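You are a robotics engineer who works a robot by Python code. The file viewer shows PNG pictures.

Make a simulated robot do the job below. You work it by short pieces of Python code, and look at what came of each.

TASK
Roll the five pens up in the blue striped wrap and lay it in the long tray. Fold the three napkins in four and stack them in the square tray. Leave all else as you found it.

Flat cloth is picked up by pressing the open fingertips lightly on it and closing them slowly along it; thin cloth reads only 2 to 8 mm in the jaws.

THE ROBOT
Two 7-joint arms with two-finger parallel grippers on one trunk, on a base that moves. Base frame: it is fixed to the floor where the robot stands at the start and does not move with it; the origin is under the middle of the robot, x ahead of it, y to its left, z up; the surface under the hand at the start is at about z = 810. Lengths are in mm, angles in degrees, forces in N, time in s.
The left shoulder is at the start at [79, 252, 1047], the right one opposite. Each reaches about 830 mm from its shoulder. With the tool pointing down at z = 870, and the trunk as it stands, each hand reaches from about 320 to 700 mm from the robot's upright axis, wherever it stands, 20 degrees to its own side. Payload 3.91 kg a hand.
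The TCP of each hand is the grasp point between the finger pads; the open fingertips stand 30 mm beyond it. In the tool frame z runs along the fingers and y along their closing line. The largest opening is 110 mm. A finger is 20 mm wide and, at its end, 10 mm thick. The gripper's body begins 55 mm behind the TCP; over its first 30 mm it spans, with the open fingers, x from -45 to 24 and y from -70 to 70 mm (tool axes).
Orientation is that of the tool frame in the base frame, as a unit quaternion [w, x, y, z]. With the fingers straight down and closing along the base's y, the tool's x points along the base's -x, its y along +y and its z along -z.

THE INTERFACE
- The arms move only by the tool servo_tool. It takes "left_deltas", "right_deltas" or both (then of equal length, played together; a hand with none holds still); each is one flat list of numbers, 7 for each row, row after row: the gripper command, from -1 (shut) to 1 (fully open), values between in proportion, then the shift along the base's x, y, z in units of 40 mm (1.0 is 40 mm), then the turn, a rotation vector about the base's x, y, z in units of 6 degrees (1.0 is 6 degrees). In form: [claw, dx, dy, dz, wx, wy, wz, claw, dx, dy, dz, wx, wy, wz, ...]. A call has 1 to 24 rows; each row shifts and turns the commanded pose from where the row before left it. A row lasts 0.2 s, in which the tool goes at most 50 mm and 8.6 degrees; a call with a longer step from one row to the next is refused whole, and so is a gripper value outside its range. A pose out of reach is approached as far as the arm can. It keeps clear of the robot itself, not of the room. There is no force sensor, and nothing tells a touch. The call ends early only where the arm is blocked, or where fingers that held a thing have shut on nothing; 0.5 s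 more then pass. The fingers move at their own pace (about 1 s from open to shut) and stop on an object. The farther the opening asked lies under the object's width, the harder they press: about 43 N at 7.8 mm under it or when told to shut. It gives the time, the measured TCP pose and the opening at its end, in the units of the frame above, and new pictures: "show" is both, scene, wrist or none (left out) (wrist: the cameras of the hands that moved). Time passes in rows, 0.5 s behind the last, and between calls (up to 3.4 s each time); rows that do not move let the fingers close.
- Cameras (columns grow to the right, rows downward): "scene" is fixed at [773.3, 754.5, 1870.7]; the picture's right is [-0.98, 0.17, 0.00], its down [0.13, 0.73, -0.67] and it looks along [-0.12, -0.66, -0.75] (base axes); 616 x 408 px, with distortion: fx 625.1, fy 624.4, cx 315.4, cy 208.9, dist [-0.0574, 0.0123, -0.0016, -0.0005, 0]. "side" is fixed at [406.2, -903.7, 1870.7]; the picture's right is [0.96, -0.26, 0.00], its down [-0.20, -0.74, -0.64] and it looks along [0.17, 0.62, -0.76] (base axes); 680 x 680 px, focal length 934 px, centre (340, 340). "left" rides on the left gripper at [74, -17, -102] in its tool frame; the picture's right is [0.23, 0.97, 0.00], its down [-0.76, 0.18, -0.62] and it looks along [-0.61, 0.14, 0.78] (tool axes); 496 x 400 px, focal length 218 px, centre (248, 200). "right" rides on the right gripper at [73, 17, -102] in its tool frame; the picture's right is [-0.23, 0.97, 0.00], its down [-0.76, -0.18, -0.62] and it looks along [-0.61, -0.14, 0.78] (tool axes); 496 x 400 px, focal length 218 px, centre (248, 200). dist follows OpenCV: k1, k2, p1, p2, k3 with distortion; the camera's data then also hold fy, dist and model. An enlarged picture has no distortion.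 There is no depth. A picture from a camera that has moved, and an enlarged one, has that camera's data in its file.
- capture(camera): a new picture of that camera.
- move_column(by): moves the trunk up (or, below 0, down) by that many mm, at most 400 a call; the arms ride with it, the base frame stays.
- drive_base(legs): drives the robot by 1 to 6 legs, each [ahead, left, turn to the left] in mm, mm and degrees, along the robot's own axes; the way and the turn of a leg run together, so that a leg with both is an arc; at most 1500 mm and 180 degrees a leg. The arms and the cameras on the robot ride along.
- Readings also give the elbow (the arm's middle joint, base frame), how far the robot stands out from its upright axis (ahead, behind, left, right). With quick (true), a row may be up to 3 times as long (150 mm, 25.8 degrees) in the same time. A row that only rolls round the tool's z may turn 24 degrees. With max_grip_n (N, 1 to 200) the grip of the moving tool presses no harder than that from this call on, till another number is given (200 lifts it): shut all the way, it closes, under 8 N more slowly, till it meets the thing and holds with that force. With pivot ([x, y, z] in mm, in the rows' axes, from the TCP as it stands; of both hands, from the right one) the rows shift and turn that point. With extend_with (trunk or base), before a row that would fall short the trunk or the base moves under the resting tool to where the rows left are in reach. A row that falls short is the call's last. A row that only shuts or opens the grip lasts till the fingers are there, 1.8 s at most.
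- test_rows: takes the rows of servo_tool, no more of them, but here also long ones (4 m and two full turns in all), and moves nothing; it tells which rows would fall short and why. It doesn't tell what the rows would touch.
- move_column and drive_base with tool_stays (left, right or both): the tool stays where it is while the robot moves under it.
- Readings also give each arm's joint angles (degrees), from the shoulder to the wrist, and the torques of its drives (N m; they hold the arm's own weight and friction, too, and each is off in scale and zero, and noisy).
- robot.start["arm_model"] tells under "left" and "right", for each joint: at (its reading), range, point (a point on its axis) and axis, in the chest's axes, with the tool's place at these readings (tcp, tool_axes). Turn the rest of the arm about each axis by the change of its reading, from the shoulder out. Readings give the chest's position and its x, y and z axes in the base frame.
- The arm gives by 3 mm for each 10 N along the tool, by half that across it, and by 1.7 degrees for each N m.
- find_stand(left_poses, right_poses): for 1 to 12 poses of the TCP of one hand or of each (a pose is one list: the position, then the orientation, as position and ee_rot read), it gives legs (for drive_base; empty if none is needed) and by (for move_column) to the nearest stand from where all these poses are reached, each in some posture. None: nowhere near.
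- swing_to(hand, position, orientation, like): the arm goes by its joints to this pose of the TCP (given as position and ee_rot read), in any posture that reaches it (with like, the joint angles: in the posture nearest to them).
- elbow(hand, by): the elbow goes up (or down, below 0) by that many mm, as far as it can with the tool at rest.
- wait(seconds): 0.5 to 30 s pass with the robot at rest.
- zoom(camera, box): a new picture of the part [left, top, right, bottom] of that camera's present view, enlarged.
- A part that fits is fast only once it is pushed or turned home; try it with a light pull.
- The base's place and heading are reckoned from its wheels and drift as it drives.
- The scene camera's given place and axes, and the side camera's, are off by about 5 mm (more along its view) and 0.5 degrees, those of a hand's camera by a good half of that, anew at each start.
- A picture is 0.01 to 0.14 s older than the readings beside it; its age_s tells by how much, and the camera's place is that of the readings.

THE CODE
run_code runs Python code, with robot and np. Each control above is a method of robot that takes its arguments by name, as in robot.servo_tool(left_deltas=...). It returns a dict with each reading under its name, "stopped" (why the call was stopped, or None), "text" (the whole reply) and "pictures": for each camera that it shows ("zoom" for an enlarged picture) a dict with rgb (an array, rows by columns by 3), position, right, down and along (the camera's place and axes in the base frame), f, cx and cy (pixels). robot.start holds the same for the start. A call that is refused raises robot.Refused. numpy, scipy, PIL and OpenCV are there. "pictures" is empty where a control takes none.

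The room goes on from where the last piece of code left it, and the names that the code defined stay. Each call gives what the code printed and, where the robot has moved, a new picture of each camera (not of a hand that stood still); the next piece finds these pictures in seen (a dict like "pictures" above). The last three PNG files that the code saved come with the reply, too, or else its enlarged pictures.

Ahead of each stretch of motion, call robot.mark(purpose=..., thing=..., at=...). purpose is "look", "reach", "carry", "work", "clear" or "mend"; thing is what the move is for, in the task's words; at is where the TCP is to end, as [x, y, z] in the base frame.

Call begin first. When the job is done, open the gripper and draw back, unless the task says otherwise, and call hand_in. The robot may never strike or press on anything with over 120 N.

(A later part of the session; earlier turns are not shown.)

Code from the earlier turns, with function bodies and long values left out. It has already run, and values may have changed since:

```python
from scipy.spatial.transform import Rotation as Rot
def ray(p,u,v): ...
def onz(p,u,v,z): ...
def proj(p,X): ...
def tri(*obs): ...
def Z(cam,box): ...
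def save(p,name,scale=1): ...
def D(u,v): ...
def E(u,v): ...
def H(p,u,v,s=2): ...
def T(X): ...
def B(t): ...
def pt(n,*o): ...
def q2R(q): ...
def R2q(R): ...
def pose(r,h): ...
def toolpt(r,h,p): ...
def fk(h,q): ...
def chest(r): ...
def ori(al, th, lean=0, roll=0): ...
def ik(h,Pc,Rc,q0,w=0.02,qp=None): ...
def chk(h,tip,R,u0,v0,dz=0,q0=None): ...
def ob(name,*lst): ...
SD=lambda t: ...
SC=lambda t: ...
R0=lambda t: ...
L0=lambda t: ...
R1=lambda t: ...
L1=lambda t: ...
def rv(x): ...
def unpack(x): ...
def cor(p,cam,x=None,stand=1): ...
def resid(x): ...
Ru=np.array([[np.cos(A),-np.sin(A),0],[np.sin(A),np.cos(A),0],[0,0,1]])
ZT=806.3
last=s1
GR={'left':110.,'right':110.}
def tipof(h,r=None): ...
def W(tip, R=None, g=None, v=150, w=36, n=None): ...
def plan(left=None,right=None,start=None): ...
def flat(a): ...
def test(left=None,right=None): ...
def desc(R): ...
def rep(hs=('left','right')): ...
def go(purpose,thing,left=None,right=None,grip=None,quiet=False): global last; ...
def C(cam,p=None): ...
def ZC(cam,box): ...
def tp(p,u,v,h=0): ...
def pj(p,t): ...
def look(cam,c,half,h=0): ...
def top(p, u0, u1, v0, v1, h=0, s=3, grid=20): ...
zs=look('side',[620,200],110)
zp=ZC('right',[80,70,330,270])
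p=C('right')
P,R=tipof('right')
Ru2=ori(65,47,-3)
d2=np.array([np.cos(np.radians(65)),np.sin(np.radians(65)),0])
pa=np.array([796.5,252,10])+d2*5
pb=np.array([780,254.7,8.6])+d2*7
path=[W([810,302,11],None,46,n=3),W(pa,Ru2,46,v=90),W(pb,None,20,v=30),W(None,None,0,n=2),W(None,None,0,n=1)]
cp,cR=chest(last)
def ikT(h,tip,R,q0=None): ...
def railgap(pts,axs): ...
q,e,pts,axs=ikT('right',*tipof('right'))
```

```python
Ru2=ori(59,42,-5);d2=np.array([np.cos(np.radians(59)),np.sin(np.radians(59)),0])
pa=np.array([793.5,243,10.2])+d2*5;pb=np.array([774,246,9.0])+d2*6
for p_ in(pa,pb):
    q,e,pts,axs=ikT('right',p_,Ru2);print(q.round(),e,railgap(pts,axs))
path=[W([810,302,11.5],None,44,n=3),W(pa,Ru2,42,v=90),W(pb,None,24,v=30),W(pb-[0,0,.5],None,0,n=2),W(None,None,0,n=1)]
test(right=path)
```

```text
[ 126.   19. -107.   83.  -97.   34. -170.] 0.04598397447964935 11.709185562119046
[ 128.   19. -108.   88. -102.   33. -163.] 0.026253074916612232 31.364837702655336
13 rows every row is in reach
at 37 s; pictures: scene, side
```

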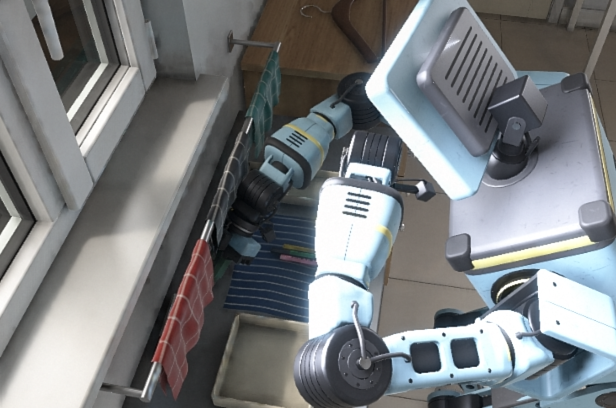

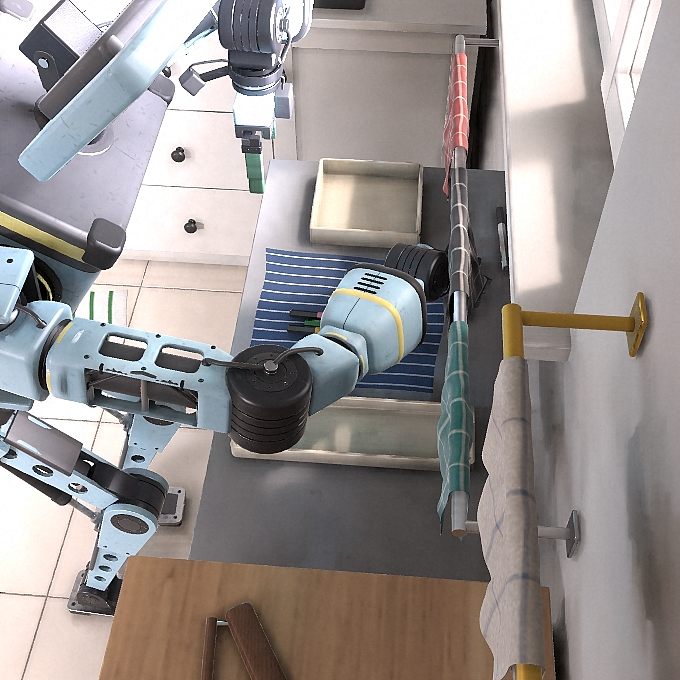

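```python
go('mend','purple pen',right=[W([810,302,13],None,44,n=3),W(pa+[0,0,1.5],Ru2,42,v=90)])
p=ZC('right',[100,60,350,260]);save(p,'a.png',2)
```

```text
t 39.5 7 rows
right tip [796.2 247.5   9. ] z [0.4, 0.54, -0.75] y [-0.85, 0.51, -0.08] open 40.9 q [120.4, 19.7, -97.8, 82.8, -101.6, 40.0, -172.0] elbow [ 546. -128. 1028.] tau [17.24, -0.04, 7.78, -0.22, -0.01, 0.01, -0.1]
at 40 s; pictures: scene, right, side, a.png
```

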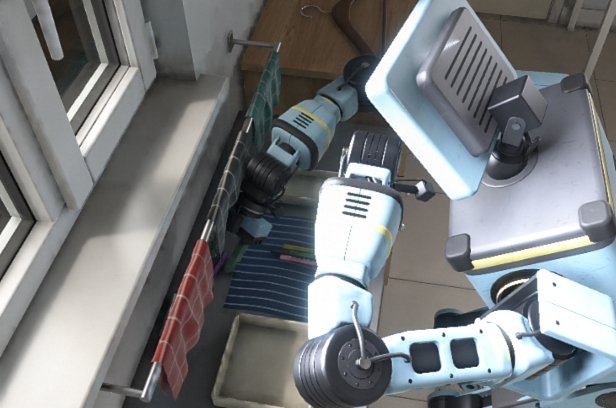

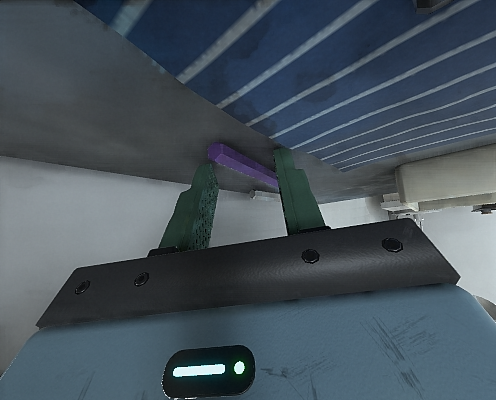

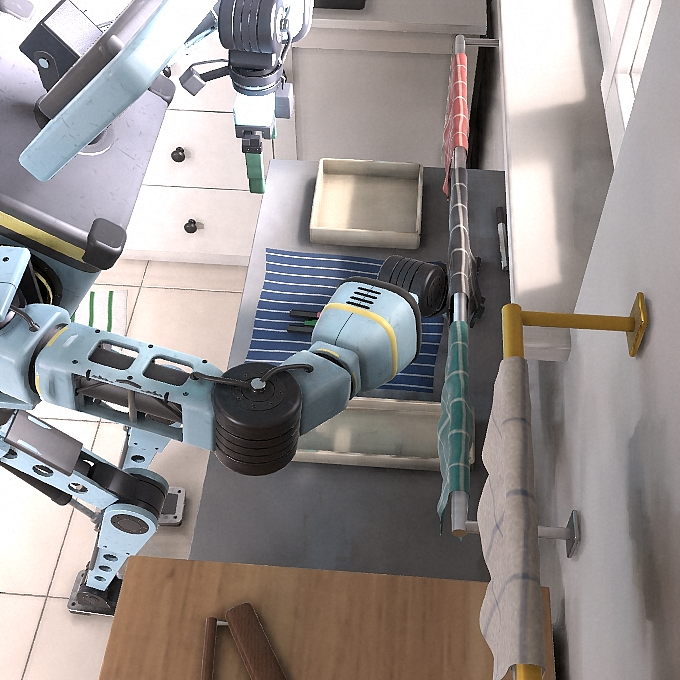

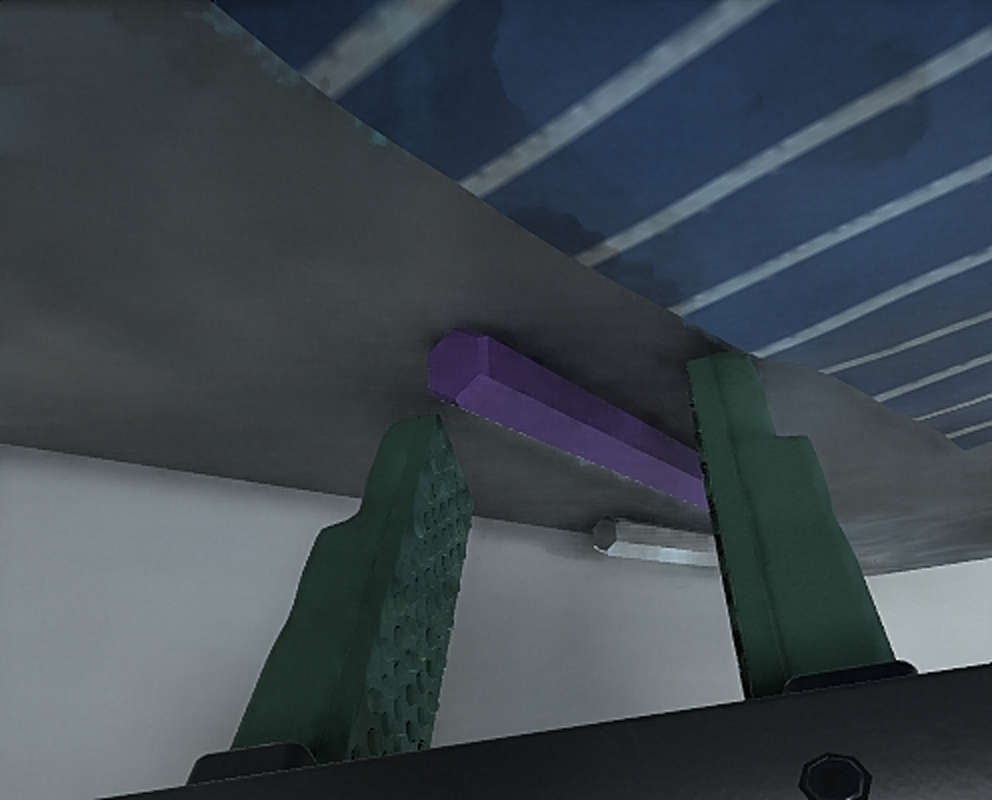

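```python
CMD={'right':(np.array([795.9,247.2,8.2]),Ru2),'left':tipof('left')}
def sync(*hs):
    for h in hs: CMD[h]=tipof(h)
def test(left=None,right=None):
    o,tr=plan(left,right,CMD);n=len(next(iter(o.values())))
    if n>24: o,tr=plan(*[[dict(w,v=w['v']*n/22,w=w['w']*n/22,n=None) for w in ws] if ws else None for ws in(left,right)],start=CMD)
    print(n,'rows',robot.test_rows(**{h+'_deltas':flat(a[:24]) for h,a in o.items()})['text'])
def go(purpose,thing,left=None,right=None,grip=None,quiet=False):
    global last
    o,tr=plan(left,right,CMD);h0='right' if right else 'left'
    robot.mark(purpose=purpose,thing=thing,at=flat(B(tr[h0][0]-30*tr[h0][1][:,2]+[0,0,ZT]).round(1)))
    n=len(o[h0]);nc=int(np.ceil(n/24));cut=np.linspace(0,n,nc+1).round().astype(int)
    for a,b in zip(cut[:-1],cut[1:]):
        kw={h+'_deltas':flat(x[a:b]) for h,x in o.items()}
        if grip: kw['max_grip_n']=grip
        last=robot.servo_tool(**kw)
        for h in o: GR[h]=(o[h][b-1][0]+1)*55
        if last['stopped']: print('STOPPED',last['stopped']);sync(*o);break
    else:
        for h in o: CMD[h]=tr[h][:2]
    if not quiet:
        print('t',last['time_s'],n,'rows');rep(o.keys())
        for h in o: print(h,'measured-commanded',tipof(h)[0]-CMD[h][0],np.degrees(Rot.from_matrix(tipof(h)[1]@CMD[h][1].T).as_rotvec()))
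    return not last['stopped']
go('mend','purple pen',right=[W([794,247.6,9.8],None,38,n=1),W(pb+[0,0,.2],None,22,v=30),W(pb-[0,0,.4],None,0,n=2),W(None,None,0,n=1)])
p=ZC('right',[100,60,350,260]);save(p,'a.png',2)
```

```text
t 42.3 7 rows
right tip [777.3 250.8   9.2] z [0.4, 0.54, -0.74] y [-0.85, 0.52, -0.09] open 11.3 q [120.7, 20.9, -98.5, 87.8, -106.1, 40.5, -165.9] elbow [ 546. -135. 1030.] tau [16.72, 0.2, 8.17, 0.22, 0.0, -0.31, 0.03]
right measured-commanded [ 0.2 -0.4  0.6] [-0.2  0.2 -0.2]
at 42 s; pictures: scene, right, side, a.png
```

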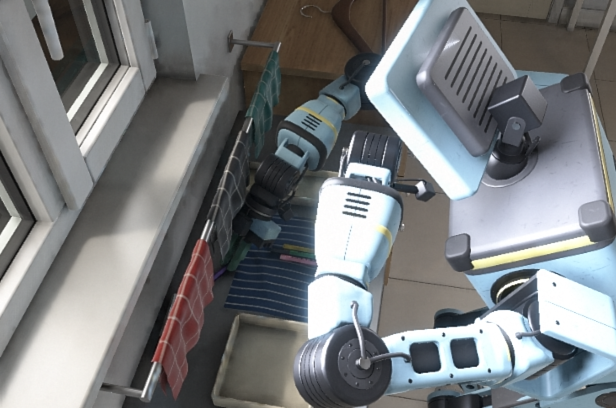

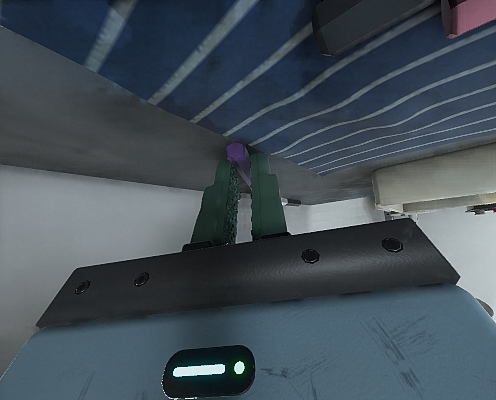

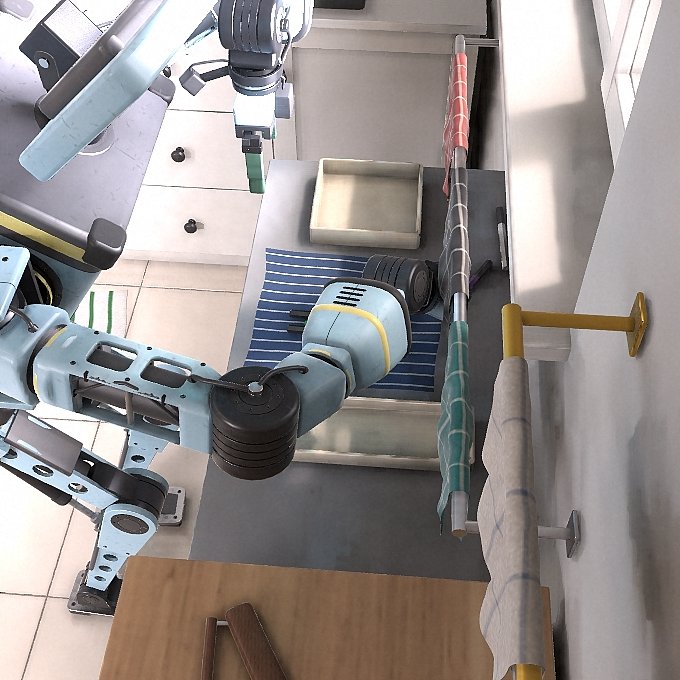

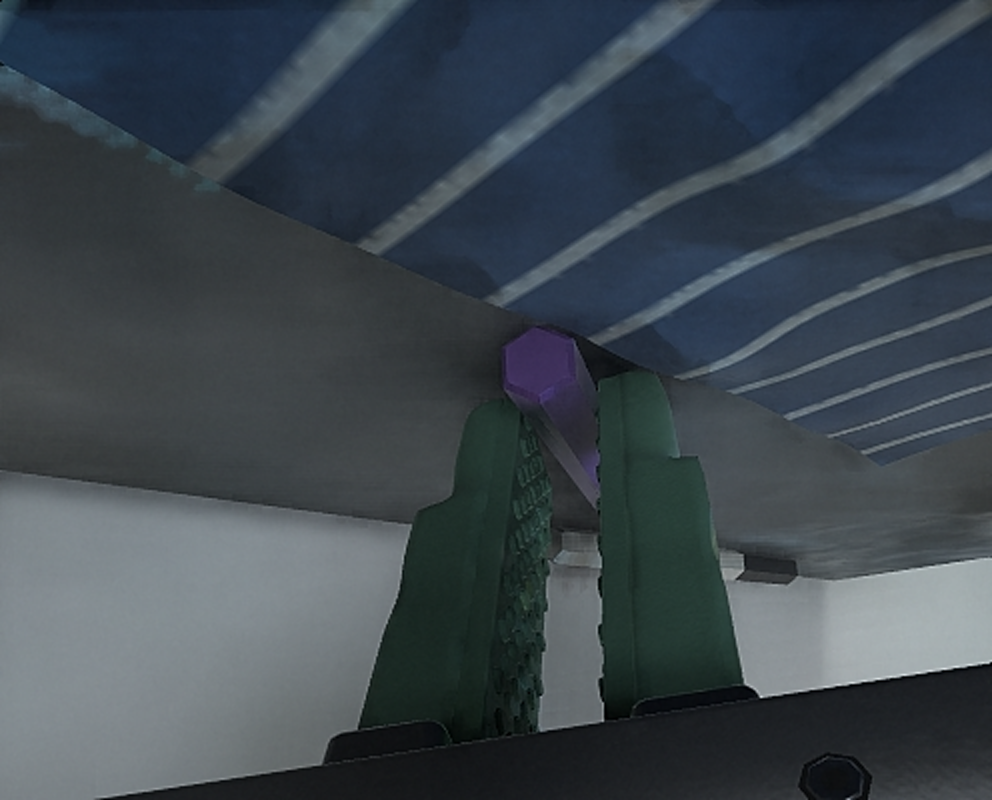

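```python
Rp=ori(-2,42,-3);pp=np.array([590,204.3,23.8])
rp=[W(pb+[-12,-12,22],v=80),W([690,205,52],ori(38,42,-5),v=150),W([600,200,48],Rp,v=150,w=40),W(pp+[0,0,8],v=70)]
lp=[W(None,None,90),W(None,None,60),W(None,None,40),W()]
test(left=lp,right=rp)
go('carry','purple pen',left=lp,right=rp)
zs=look('side',[620,200],110,15);save(zs,'a.png');save(ZC('right',[130,40,350,220]),'b.png',2)
```

```text
Traceback (most recent call last):
  File "code34", line 4, in <module>
    lp=[W(None,None,90),W(None,None,60),W(None,None,40),W()]
                                                        ~^^
TypeError: W() missing 1 required positional argument: 'tip'
at 42 s; pictures: none, as the robot has not moved
```

```python
def W(tip=None,R=None,g=None,v=150,w=36,n=None):
    return dict(p=None if tip is None else np.array(tip,float),R=R,g=g,v=v,w=w,n=n)
lp=[W(None,None,90),W(None,None,60),W(None,None,40),W()]
test(left=lp,right=rp)
go('carry','purple pen',left=lp,right=rp)
zs=look('side',[620,200],110,15);save(zs,'a.png');save(ZC('right',[130,40,350,220]),'b.png',2)
```

```text
12 rows every row is in reach
t 45.4 12 rows
left tip [491.5 316.6 212.1] z [-0.0, 0.0, -1.0] y [0.0, 1.0, 0.0] open 38.9 q [145.6, 32.8, -75.6, 122.8, 120.8, -101.0, 95.2] elbow [ 494.  615. 1165.] tau [12.47, 0.31, 6.52, -3.2, -0.02, 0.02, -0.04]
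right tip [590.5 203.8  31.2] z [0.66, -0.06, -0.75] y [0.04, 1.0, -0.05] open 11.3 q [128.6, 7.9, -102.7, 125.9, -127.2, 101.0, -60.5] elbow [ 558.  -61. 1071.] tau [13.02, -0.01, 8.31, -0.47, -0.43, 0.4, 0.05]
left measured-commanded [-0.  -0.4 -0.2] [0. 0. 0.]
right measured-commanded [ 0.5 -0.5 -0.6] [ 0.2  0.3 -0.4]
at 46 s; pictures: scene, right, left, side, a.png, b.png
```

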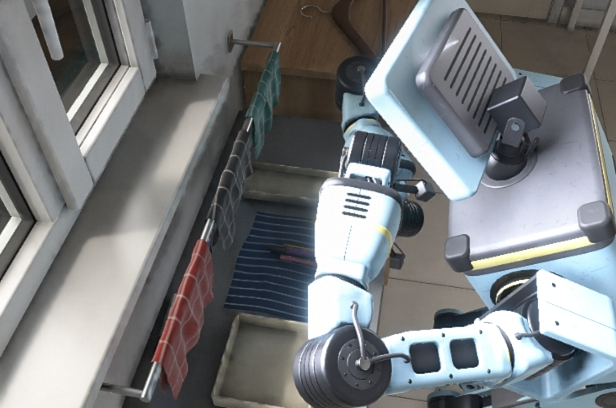

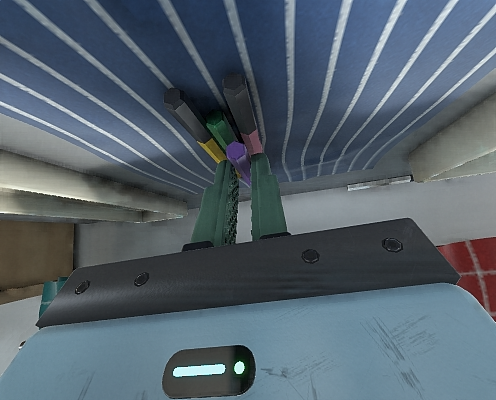

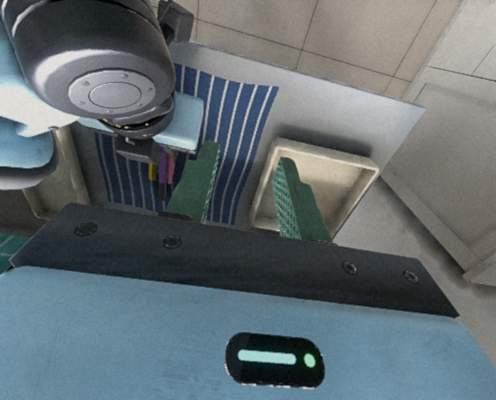

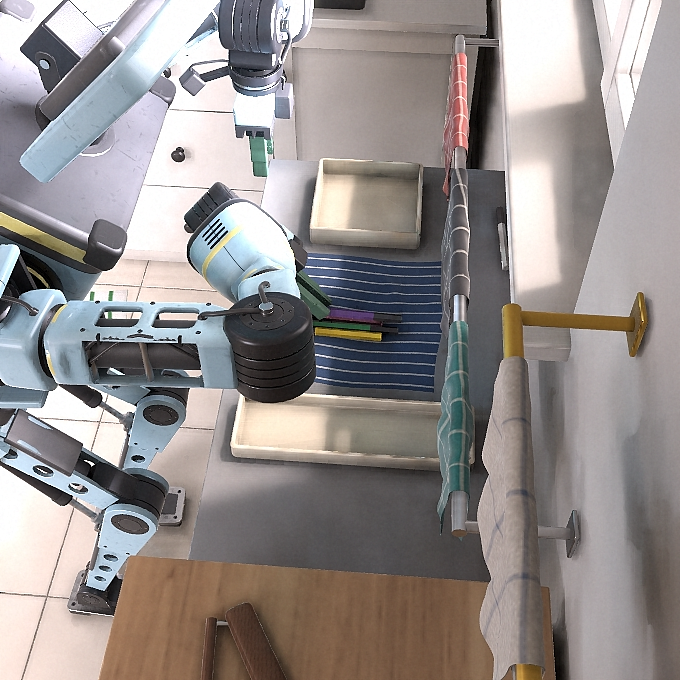

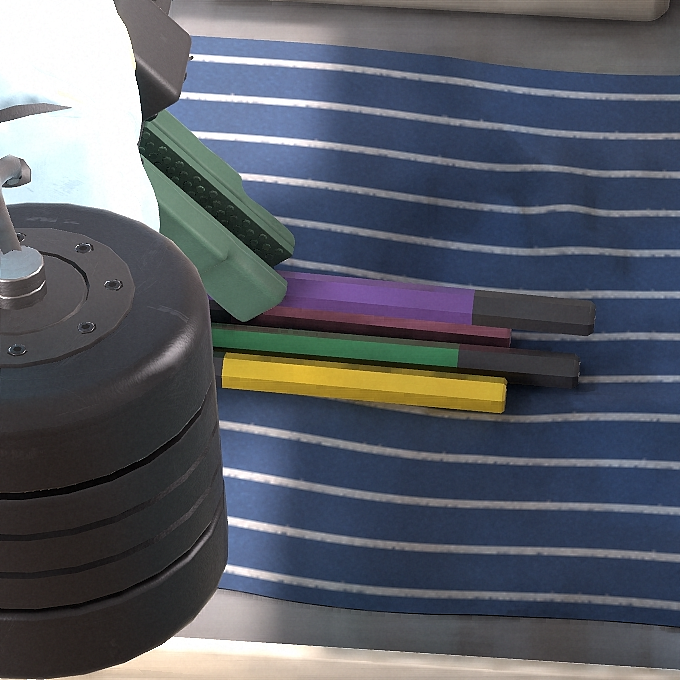

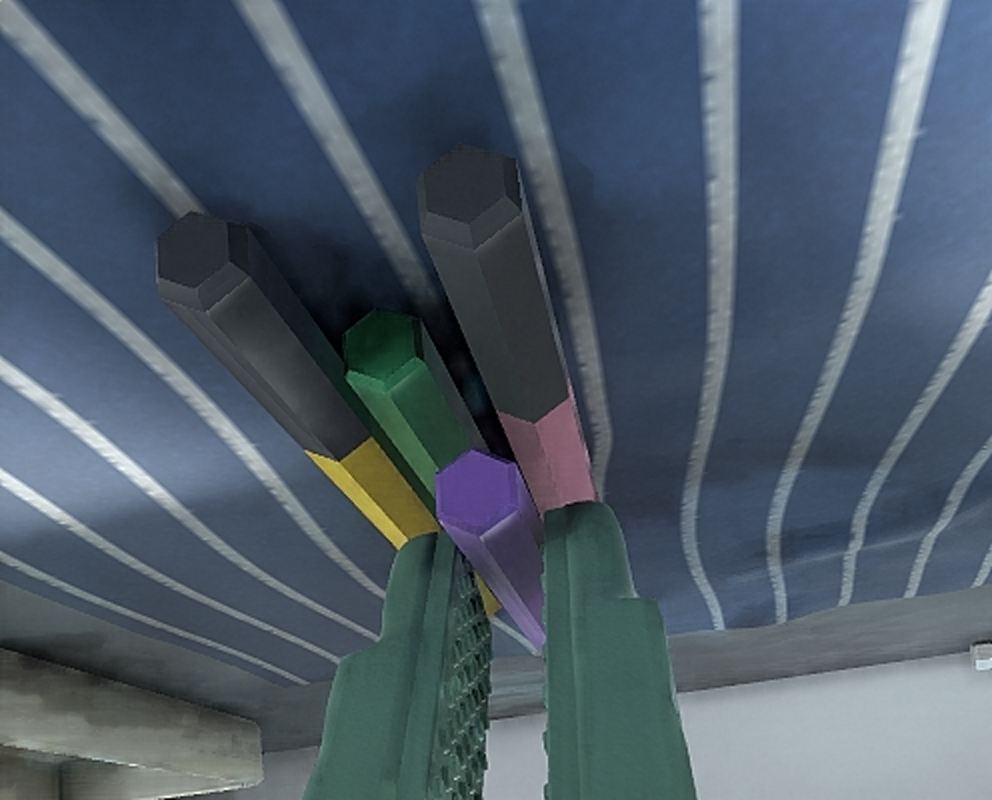

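```python
zp=ZC('right',[130,40,350,220])
for n,uv in [('yel',(194,248)),('green',(381,343)),('pink',(466,185))]: print(n,tp(*H(zp,*uv),8.6))
o,d=ray(*H(zp,474,491));o=T(o)-[0,0,ZT];d=Ru@d;print('purple near',o+d*(563-o[0])/d[0])
for n,uv,h in [('yel far',(506,395),8.6),('green far',(578,372),8.6),('purple far',(595,318),29)]: print(n,tp(zs,*uv,h))
for al,th in[(25,50),(30,50),(35,52),(40,52)]:
    for tip in ([872,352,14],[840,345,9],[815,345,9]):
        q,e,pts,axs=ikT('right',tip,ori(al,th),q0=[122,-5,-107,58,-126,41,-117]);print(al,th,tip,q.round(),round(e,1),round(railgap(pts,axs)),pts[5].round(),pts[3].round())
```

```text
yel [534.9 184.1   8.6]
green [559.5 196.1   8.6]
pink [535.6 214.4   8.6]
purple near [563.  205.6  29.5]
yel far [673.3 179.3   8.6]
green far [697.6 191.6   8.6]
purple far [702.3 199.   29. ]
25 50 [872, 352, 14] [ 121.   -8. -105.   54. -126.   42. -120.] 0.0 22 [719. 281. 155.] [549.  32. 221.]
25 50 [840, 345, 9] [ 123.   -4. -107.   66. -132.   46. -110.] 0.0 53 [687. 274. 150.] [554.   7. 229.]
25 50 [815, 345, 9] [ 124.   -2. -107.   74. -135.   49. -104.] 0.0 68 [662. 274. 150.] [556.  -4. 234.]
30 50 [872, 352, 14] [ 121.   -6. -105.   54. -122.   38. -127.] 0.0 15 [726. 268. 155.] [551.  22. 221.]
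30 50 [840, 345, 9] [ 123.   -2. -107.   67. -130.   41. -116.] 0.0 49 [694. 261. 150.] [556.  -4. 229.]
30 50 [815, 345, 9] [ 123.   -0. -107.   74. -134.   45. -110.] 0.0 64 [669. 261. 150.] [557. -15. 233.]
35 52 [872, 352, 14] [ 121.   -4. -106.   56. -120.   32. -131.] 0.0 17 [730. 253. 149.] [553.  10. 221.]
35 52 [840, 345, 9] [ 122.    0. -107.   68. -130.   36. -119.] 0.0 49 [698. 246. 144.] [557. -17. 226.]
35 52 [815, 345, 9] [ 123.    2. -106.   76. -136.   40. -113.] 0.0 66 [673. 246. 144.] [558. -28. 227.]
40 52 [872, 352, 14] [ 121.   -3. -106.   55. -112.   29. -142.] 0.0 10 [739. 241. 149.] [554.   4. 221.]
40 52 [840, 345, 9] [ 123.    1. -108.   68. -125.   31. -127.] 0.0 39 [707. 234. 144.] [557. -23. 228.]
40 52 [815, 345, 9] [ 123.    4. -107.   75. -131.   35. -120.] 0.0 62 [682. 234. 144.] [558. -36. 228.]
at 46 s; pictures: 093_zoom.png
```

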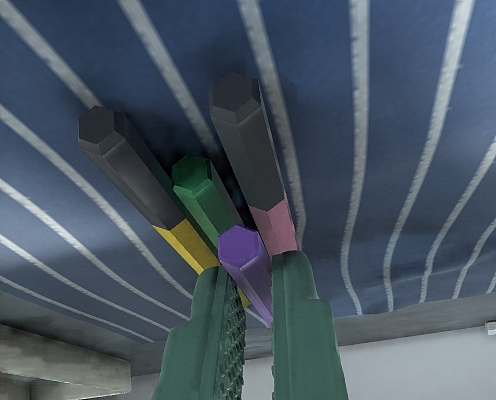

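```python
pp=np.array([590,204.0,24.2])
go('carry','purple pen',right=[W(pp,ori(-1.3,42,-2),v=30)],quiet=True);rep(['right'])
go('clear','purple pen',right=[W(None,None,22,n=2),W(pp+[-6,0,22],None,26,v=80)],quiet=True)
def bycorner(c,R,o): return np.array(c,float)-R@np.array([10,-o/2,0])
Rw=ori(30,50);pw=bycorner([867,356,19],Rw,66);print(pw)
dw=np.array([np.cos(np.radians(30)),np.sin(np.radians(30)),0])
path=[W([660,250,52],ori(16,47),50,v=160),W(pw-dw*100+[0,0,8],Rw,66,v=160),W(pw,Rw,66,v=100)]
test(right=path)
go('reach','white pen',right=path)
save(Z('side',[380,140,580,340]),'a.png');save(ZC('right',[130,60,380,260]),'b.png',2)
```

```text
right tip [590.5 204.4  24.1] z [0.66, -0.04, -0.75] y [0.02, 1.0, -0.03] open 11.3 q [128.0, 8.6, -103.6, 126.3, -129.0, 99.6, -60.6] elbow [ 557.  -65. 1067.] tau [13.22, 0.85, 8.0, 0.08, -0.55, 0.22, -0.03]
[856.1 387.8  26.7]
13 rows every row is in reach
t 51.3 13 rows
right tip [855.9 387.5  26.4] z [0.66, 0.38, -0.65] y [-0.5, 0.87, 0.0] open 67.0 q [121.7, -11.9, -105.7, 50.6, -119.7, 39.4, -126.0] elbow [ 543.   53. 1038.] tau [18.82, -0.06, 6.49, -1.29, -0.36, -0.31, 0.05]
right measured-commanded [-0.1 -0.3 -0.3] [-0.1  0.6 -0.1]
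at 52 s; pictures: scene, right, side, a.png, b.png
```

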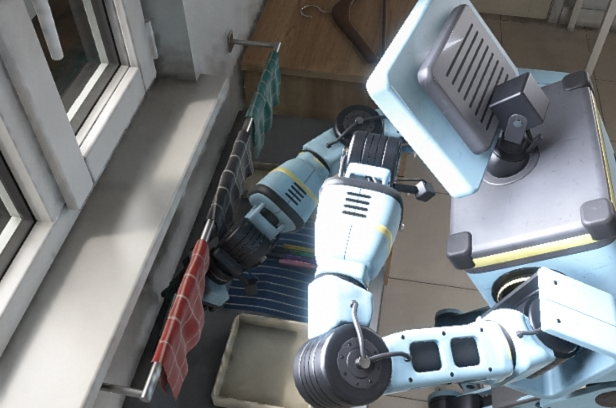

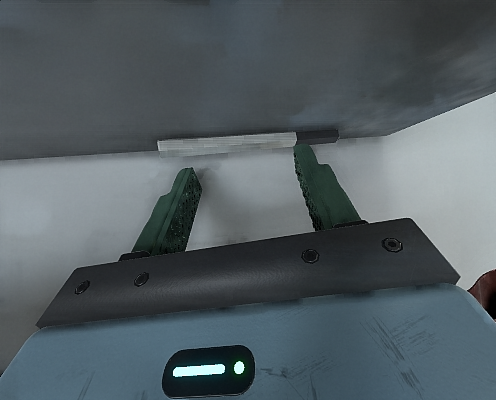

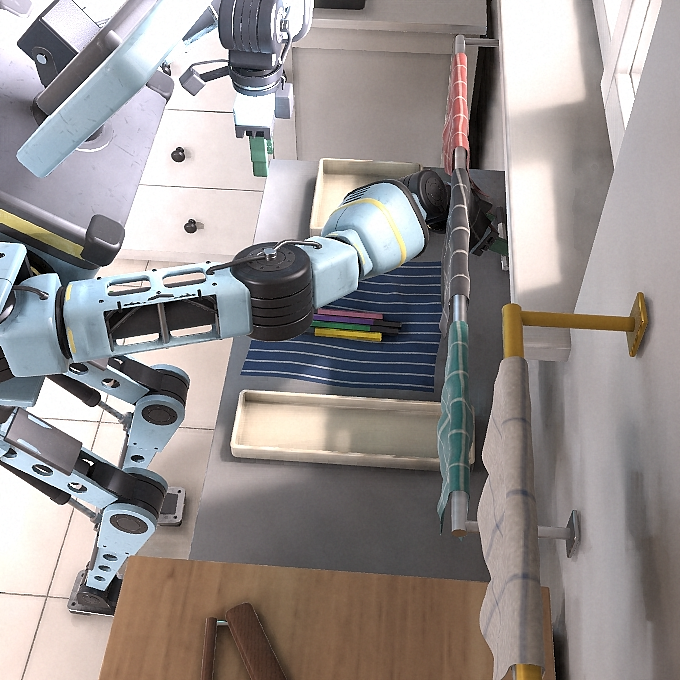

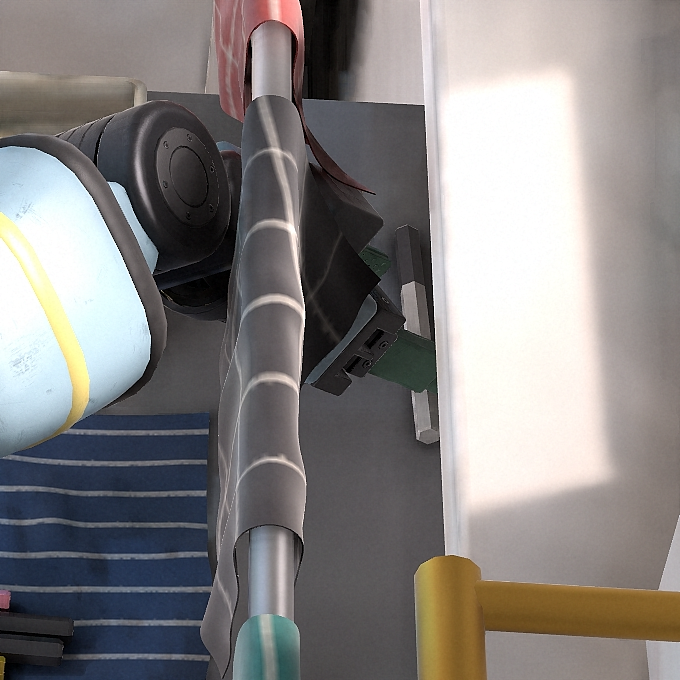

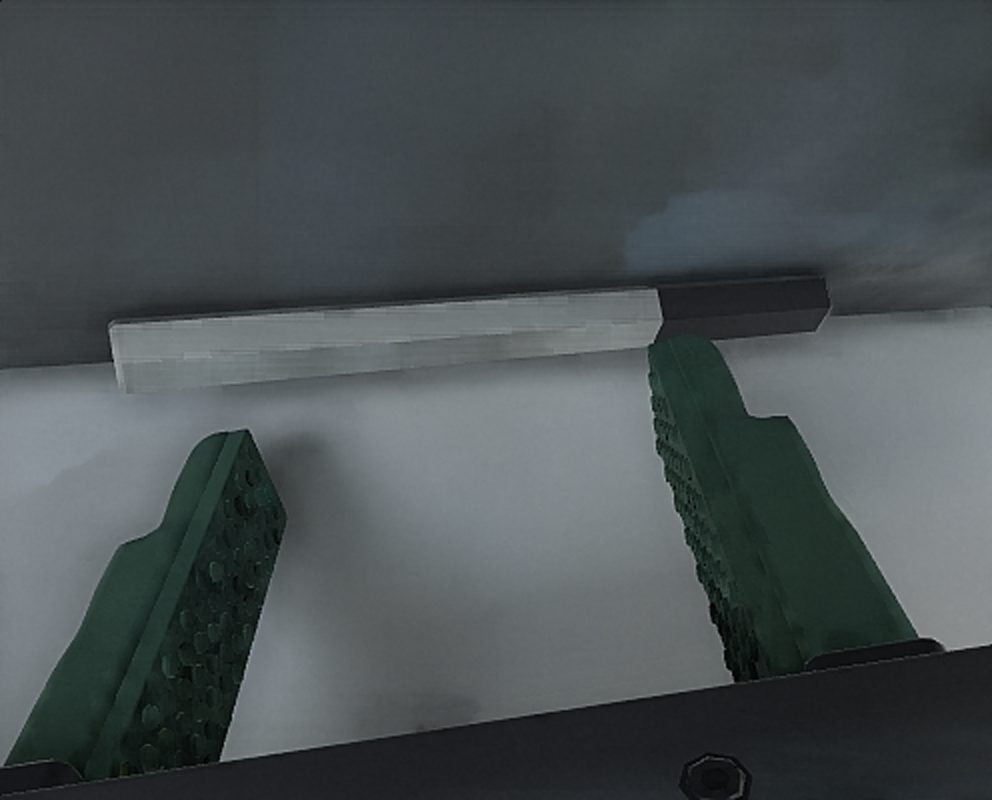

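```python
piv=np.array([856.8,441,0])
def arcw(ap,hc,al,th,o,v,off=7.5):
    a=np.radians(ap);c=piv-85*np.array([np.cos(a),np.sin(a),0])+off*np.array([np.sin(a),-np.cos(a),0]);c[2]=hc
    R=ori(al,th);return W(bycorner(c,R,o),R,o,v=v)
path=[arcw(92.5,10,30,50,66,35,7.8),arcw(87,6,30,50,66,30),arcw(80,3,32,50,66,40),arcw(68,2.2,39,49,62,45),arcw(55,2.0,48,47,44,45)]
for w in path:
    q,e,pts,axs=ikT('right',w['p'],w['R']);cam=w['p']+w['R']@np.array([80,19,-140]);print(w['p'],q.round(),round(e,1),round(railgap(pts,axs)),cam)
test(right=path)
go('work','white pen',right=path)
save(Z('side',[380,140,580,340]),'a.png');zp=ZC('right',[130,60,380,260]);save(zp,'b.png',2)
```

```text
[857.4 388.2  17.7] [ 119.  -12. -104.   50. -123.   39. -126.] 0.0 24 [710.5 325.3  46.4]
[848.9 387.5  13.7] [ 120.  -11. -104.   53. -125.   40. -123.] 0.0 35 [702.  324.6  42.4]
[837.4 387.4  10.7] [ 120.   -9. -105.   58. -127.   40. -121.] 0.0 45 [692.8 319.4  39.4]
[817.5 387.6   9.7] [ 121.   -6. -106.   63. -123.   37. -127.] 0.0 48 [682.6 302.8  41.2]
[802.4 386.9   9.3] [ 122.   -3. -106.   65. -110.   33. -143.] 0.0 35 [683.3 282.9  46.3]
9 rows every row is in reach
t 53.9 9 rows
right tip [803.  387.2  10. ] z [0.49, 0.54, -0.69] y [-0.74, 0.67, -0.0] open 46.1 q [122.8, -3.6, -106.8, 64.7, -109.5, 32.7, -143.4] elbow [ 553.    5. 1044.] tau [18.55, -0.6, 8.08, -1.49, -0.11, -0.49, 0.0]
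right measured-commanded [0.6 0.3 0.7] [-0.3  0.1 -0.1]
at 54 s; pictures: scene, right, side, a.png, b.png
```

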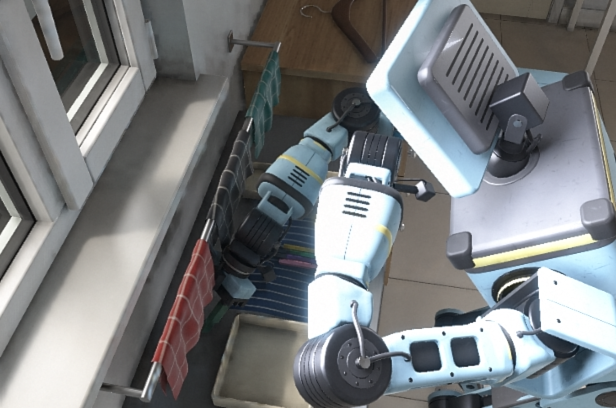

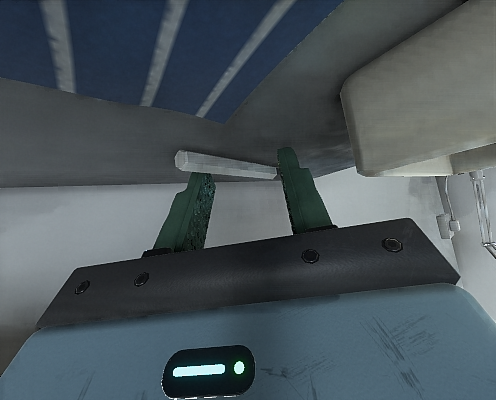

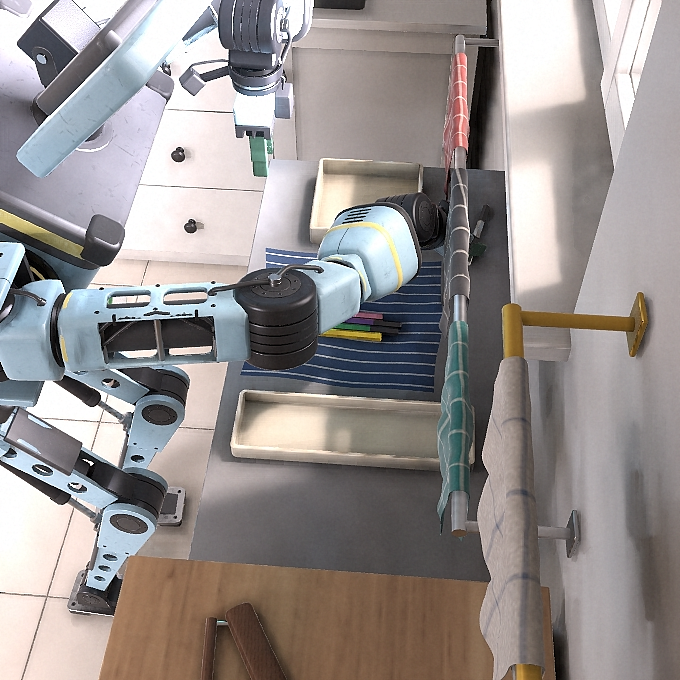

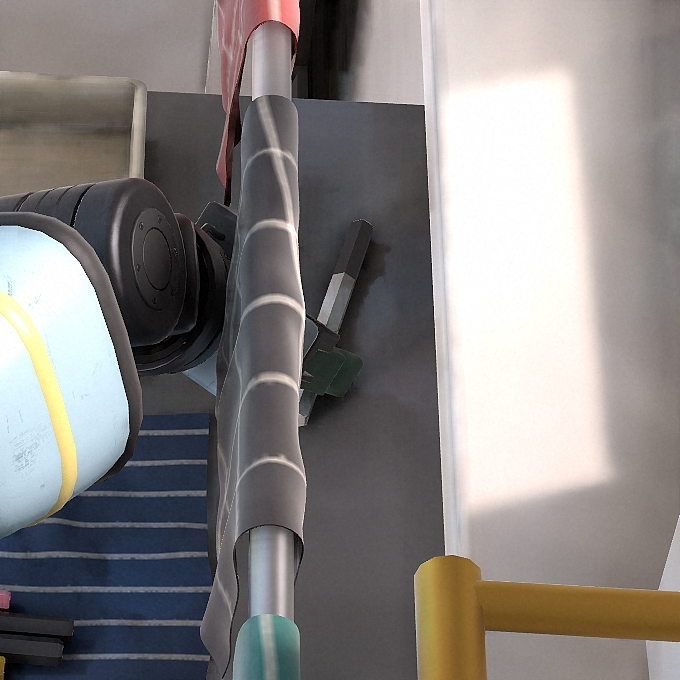

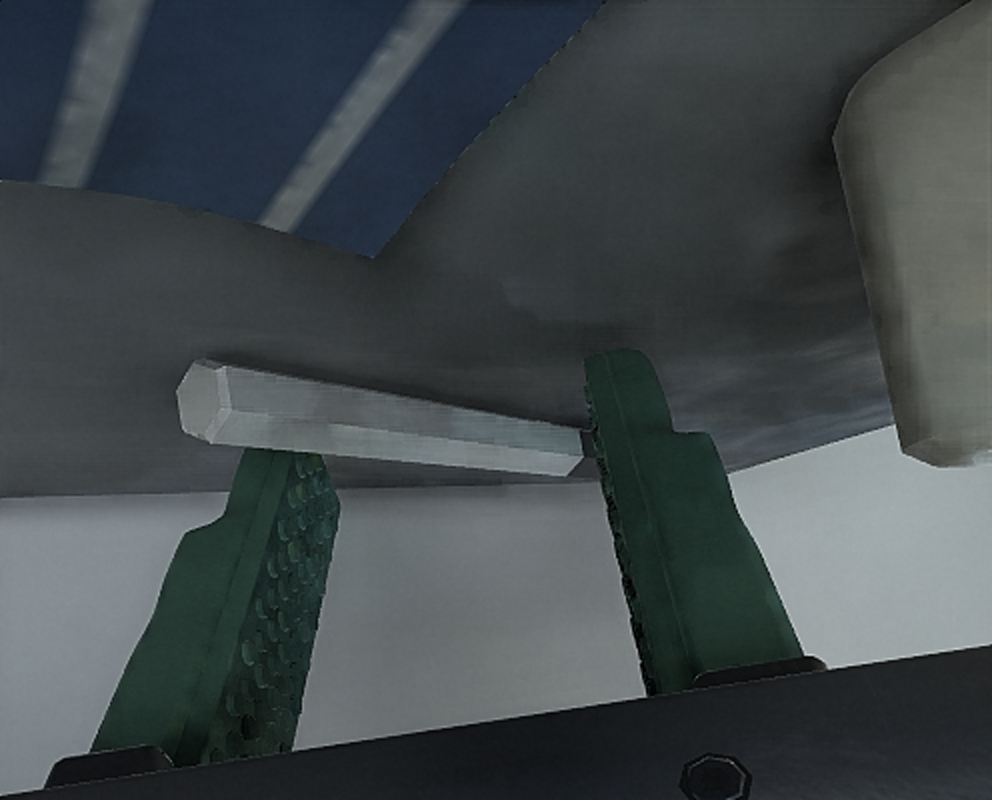

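```python
zs=ZC('side',[380,140,580,340])
a=tp(*H(zp,196,402),7.2);b=tp(zs,363,231,7.2);print(a,b,np.degrees(np.arctan2(*(b-a)[1::-1])),np.linalg.norm(b-a))
print(tri(H(zp,196,402),(zs,298,418))[0]@Ru.T-[0,0,ZT])
for al,th,ln in[(58,44,-4),(62,44,-4),(60,42,-3)]:
  for tip in([790,365,9],[775,362,9]):
    q,e,pts,axs=ikT('right',tip,ori(al,th,ln));print(al,tip,q.round(),round(e,1),round(railgap(pts,axs)))
```

```text
[801.6 342.3   7.2] [833.6 474.5   7.2] 76.4186238521787 135.98843504977947
[801.  342.4   7.7]
58 [790, 365, 9] [ 125.    1. -109.   69.  -99.   31. -161.] 0.0 24
58 [775, 362, 9] [ 127.    2. -110.   74. -103.   31. -155.] 0.0 40
62 [790, 365, 9] [ 124.    1. -107.   68.  -92.   31. -172.] 0.2 15
62 [775, 362, 9] [ 125.    3. -108.   73.  -96.   30. -166.] 0.0 29
60 [790, 365, 9] [ 123.    1. -104.   66.  -94.   36. -170.] 0.1 11
60 [775, 362, 9] [ 125.    2. -107.   72.  -96.   34. -164.] 0.0 26
at 54 s; pictures: 106_zoom.png
```

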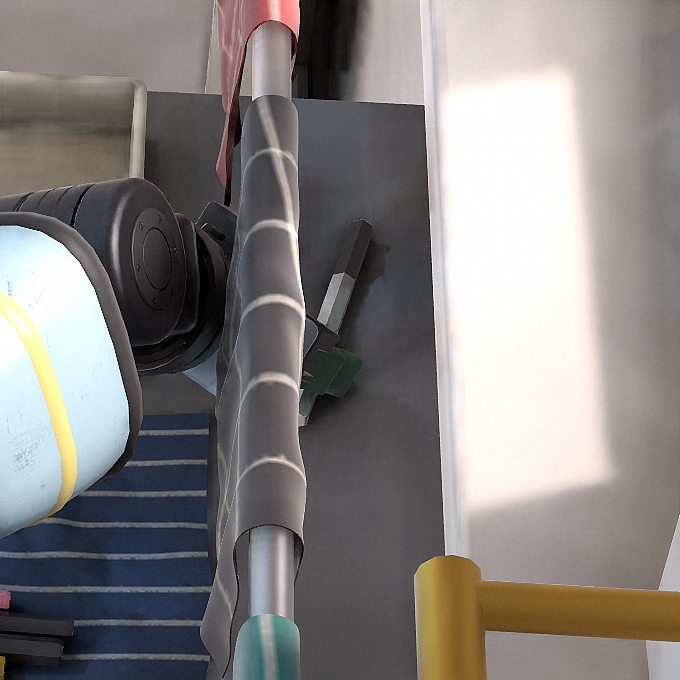

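```python
Rw2=ori(58,44,-3);d2=np.array([np.cos(np.radians(58)),np.sin(np.radians(58)),0])
Rw1=ori(55,46,-3)
w1=bycorner([813.5,354,3.6],Rw1,36);pb=np.array([783.4,362.3,8.8])+7.2*d2
path=[W(w1,Rw1,36,v=50),W(pb+[0,0,.4],Rw2,20,v=32),W(pb-[0,0,.2],None,0,n=2),W(None,None,0,n=1)]
for w in path[:2]:
    q,e,pts,axs=ikT('right',w['p'],w['R']);print(w['p'],q.round(),round(e,1),round(railgap(pts,axs)))
test(right=path)
go('reach','white pen',right=path,grip=25)
save(Z('side',[380,140,580,340]),'a.png');zp=ZC('right',[130,60,380,260]);save(zp,'b.png',2)
```

```text
[802.5 370.2   9.8] [ 124.   -1. -109.   66. -101.   30. -157.] 0.0 22
[787.2 368.4   9.2] [ 125.    1. -108.   69.  -98.   32. -162.] 0.0 24
8 rows every row is in reach
t 56.1 8 rows
right tip [787.6 368.7   8.6] z [0.4, 0.56, -0.72] y [-0.85, 0.53, -0.05] open 11.3 q [123.5, 0.5, -106.0, 68.6, -99.0, 33.4, -162.1] elbow [ 557.  -19. 1048.] tau [18.41, 0.02, 8.21, -1.27, -0.08, -0.57, 0.02]
right measured-commanded [ 0.4  0.3 -0. ] [-0.4  0.2 -0.1]
at 56 s; pictures: scene, right, side, a.png, b.png
```

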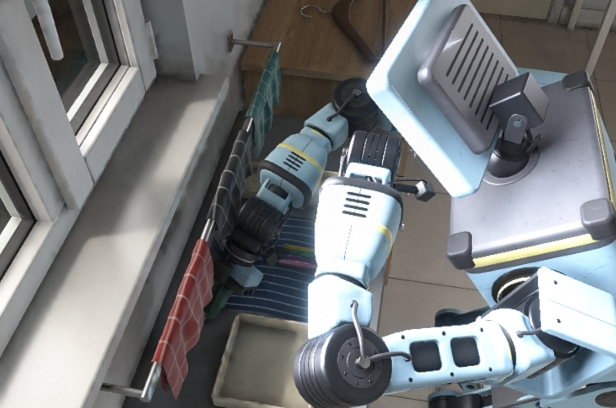

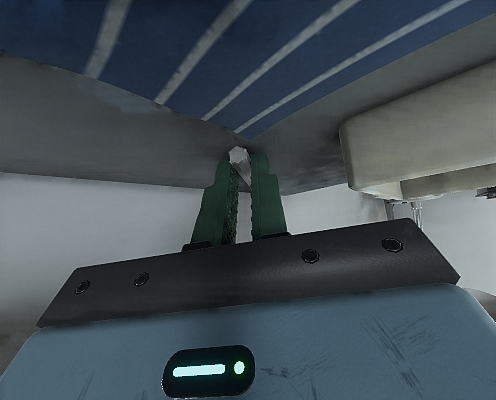

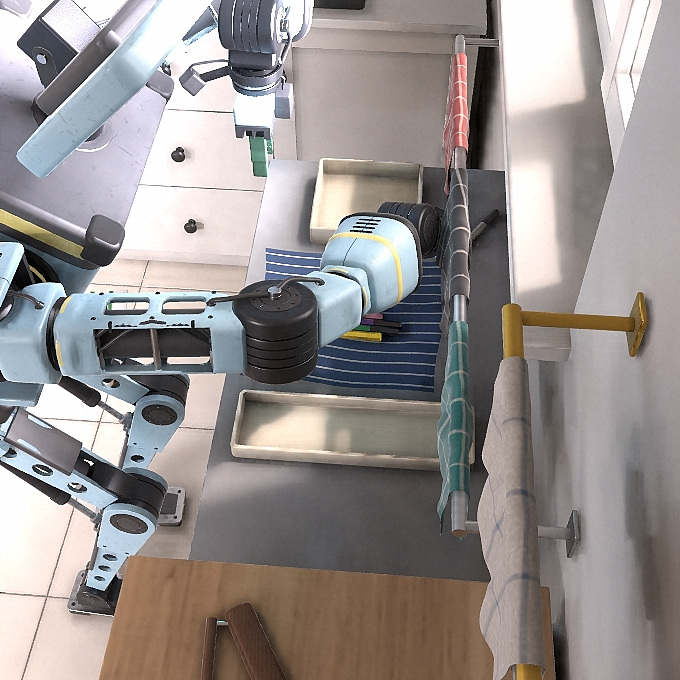

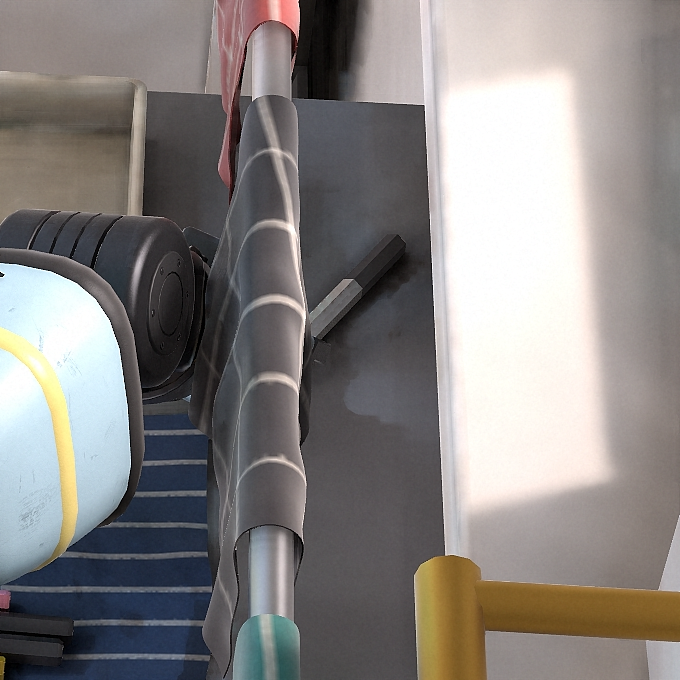

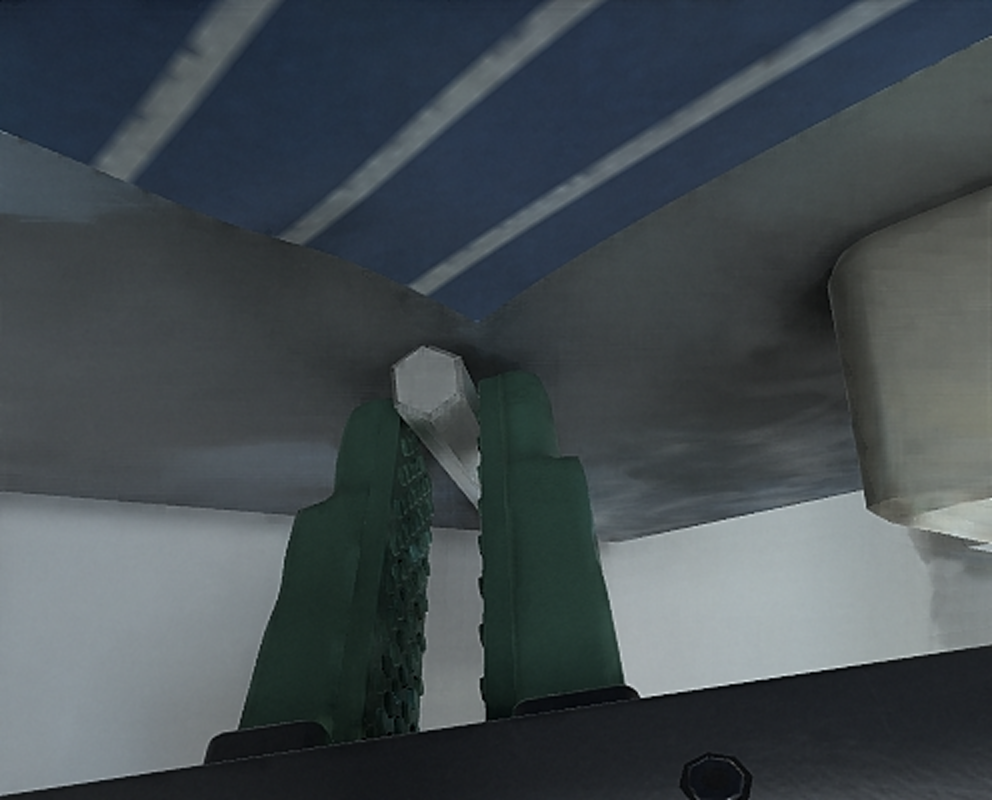

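```python
Rp=ori(-2,44,-2);pp=np.array([554,190.2,24.4])
rp=[W(pb+[-12,-16,24],v=80),W([680,255,56],ori(35,44,-3),v=160),W([570,188,52],Rp,v=160,w=40),W(pp+[0,-1,12],v=70)]
test(right=rp)
go('carry','white pen',right=rp)
zs=look('side',[620,200],110,15);save(zs,'a.png');zp=ZC('right',[130,40,350,220]);save(zp,'b.png',2)
```

```text
13 rows every row is in reach
t 59.2 13 rows
right tip [554.1 188.9  36.3] z [0.69, -0.05, -0.72] y [0.03, 1.0, -0.03] open 11.3 q [136.3, 5.0, -109.3, 133.9, -124.4, 98.4, -47.4] elbow [ 550.  -45. 1119.] tau [12.72, 1.21, 7.21, -0.01, -0.41, 0.36, -0.03]
right measured-commanded [ 0.1 -0.3 -0.1] [0.3 0.3 0. ]
at 60 s; pictures: scene, right, side, a.png, b.png
```

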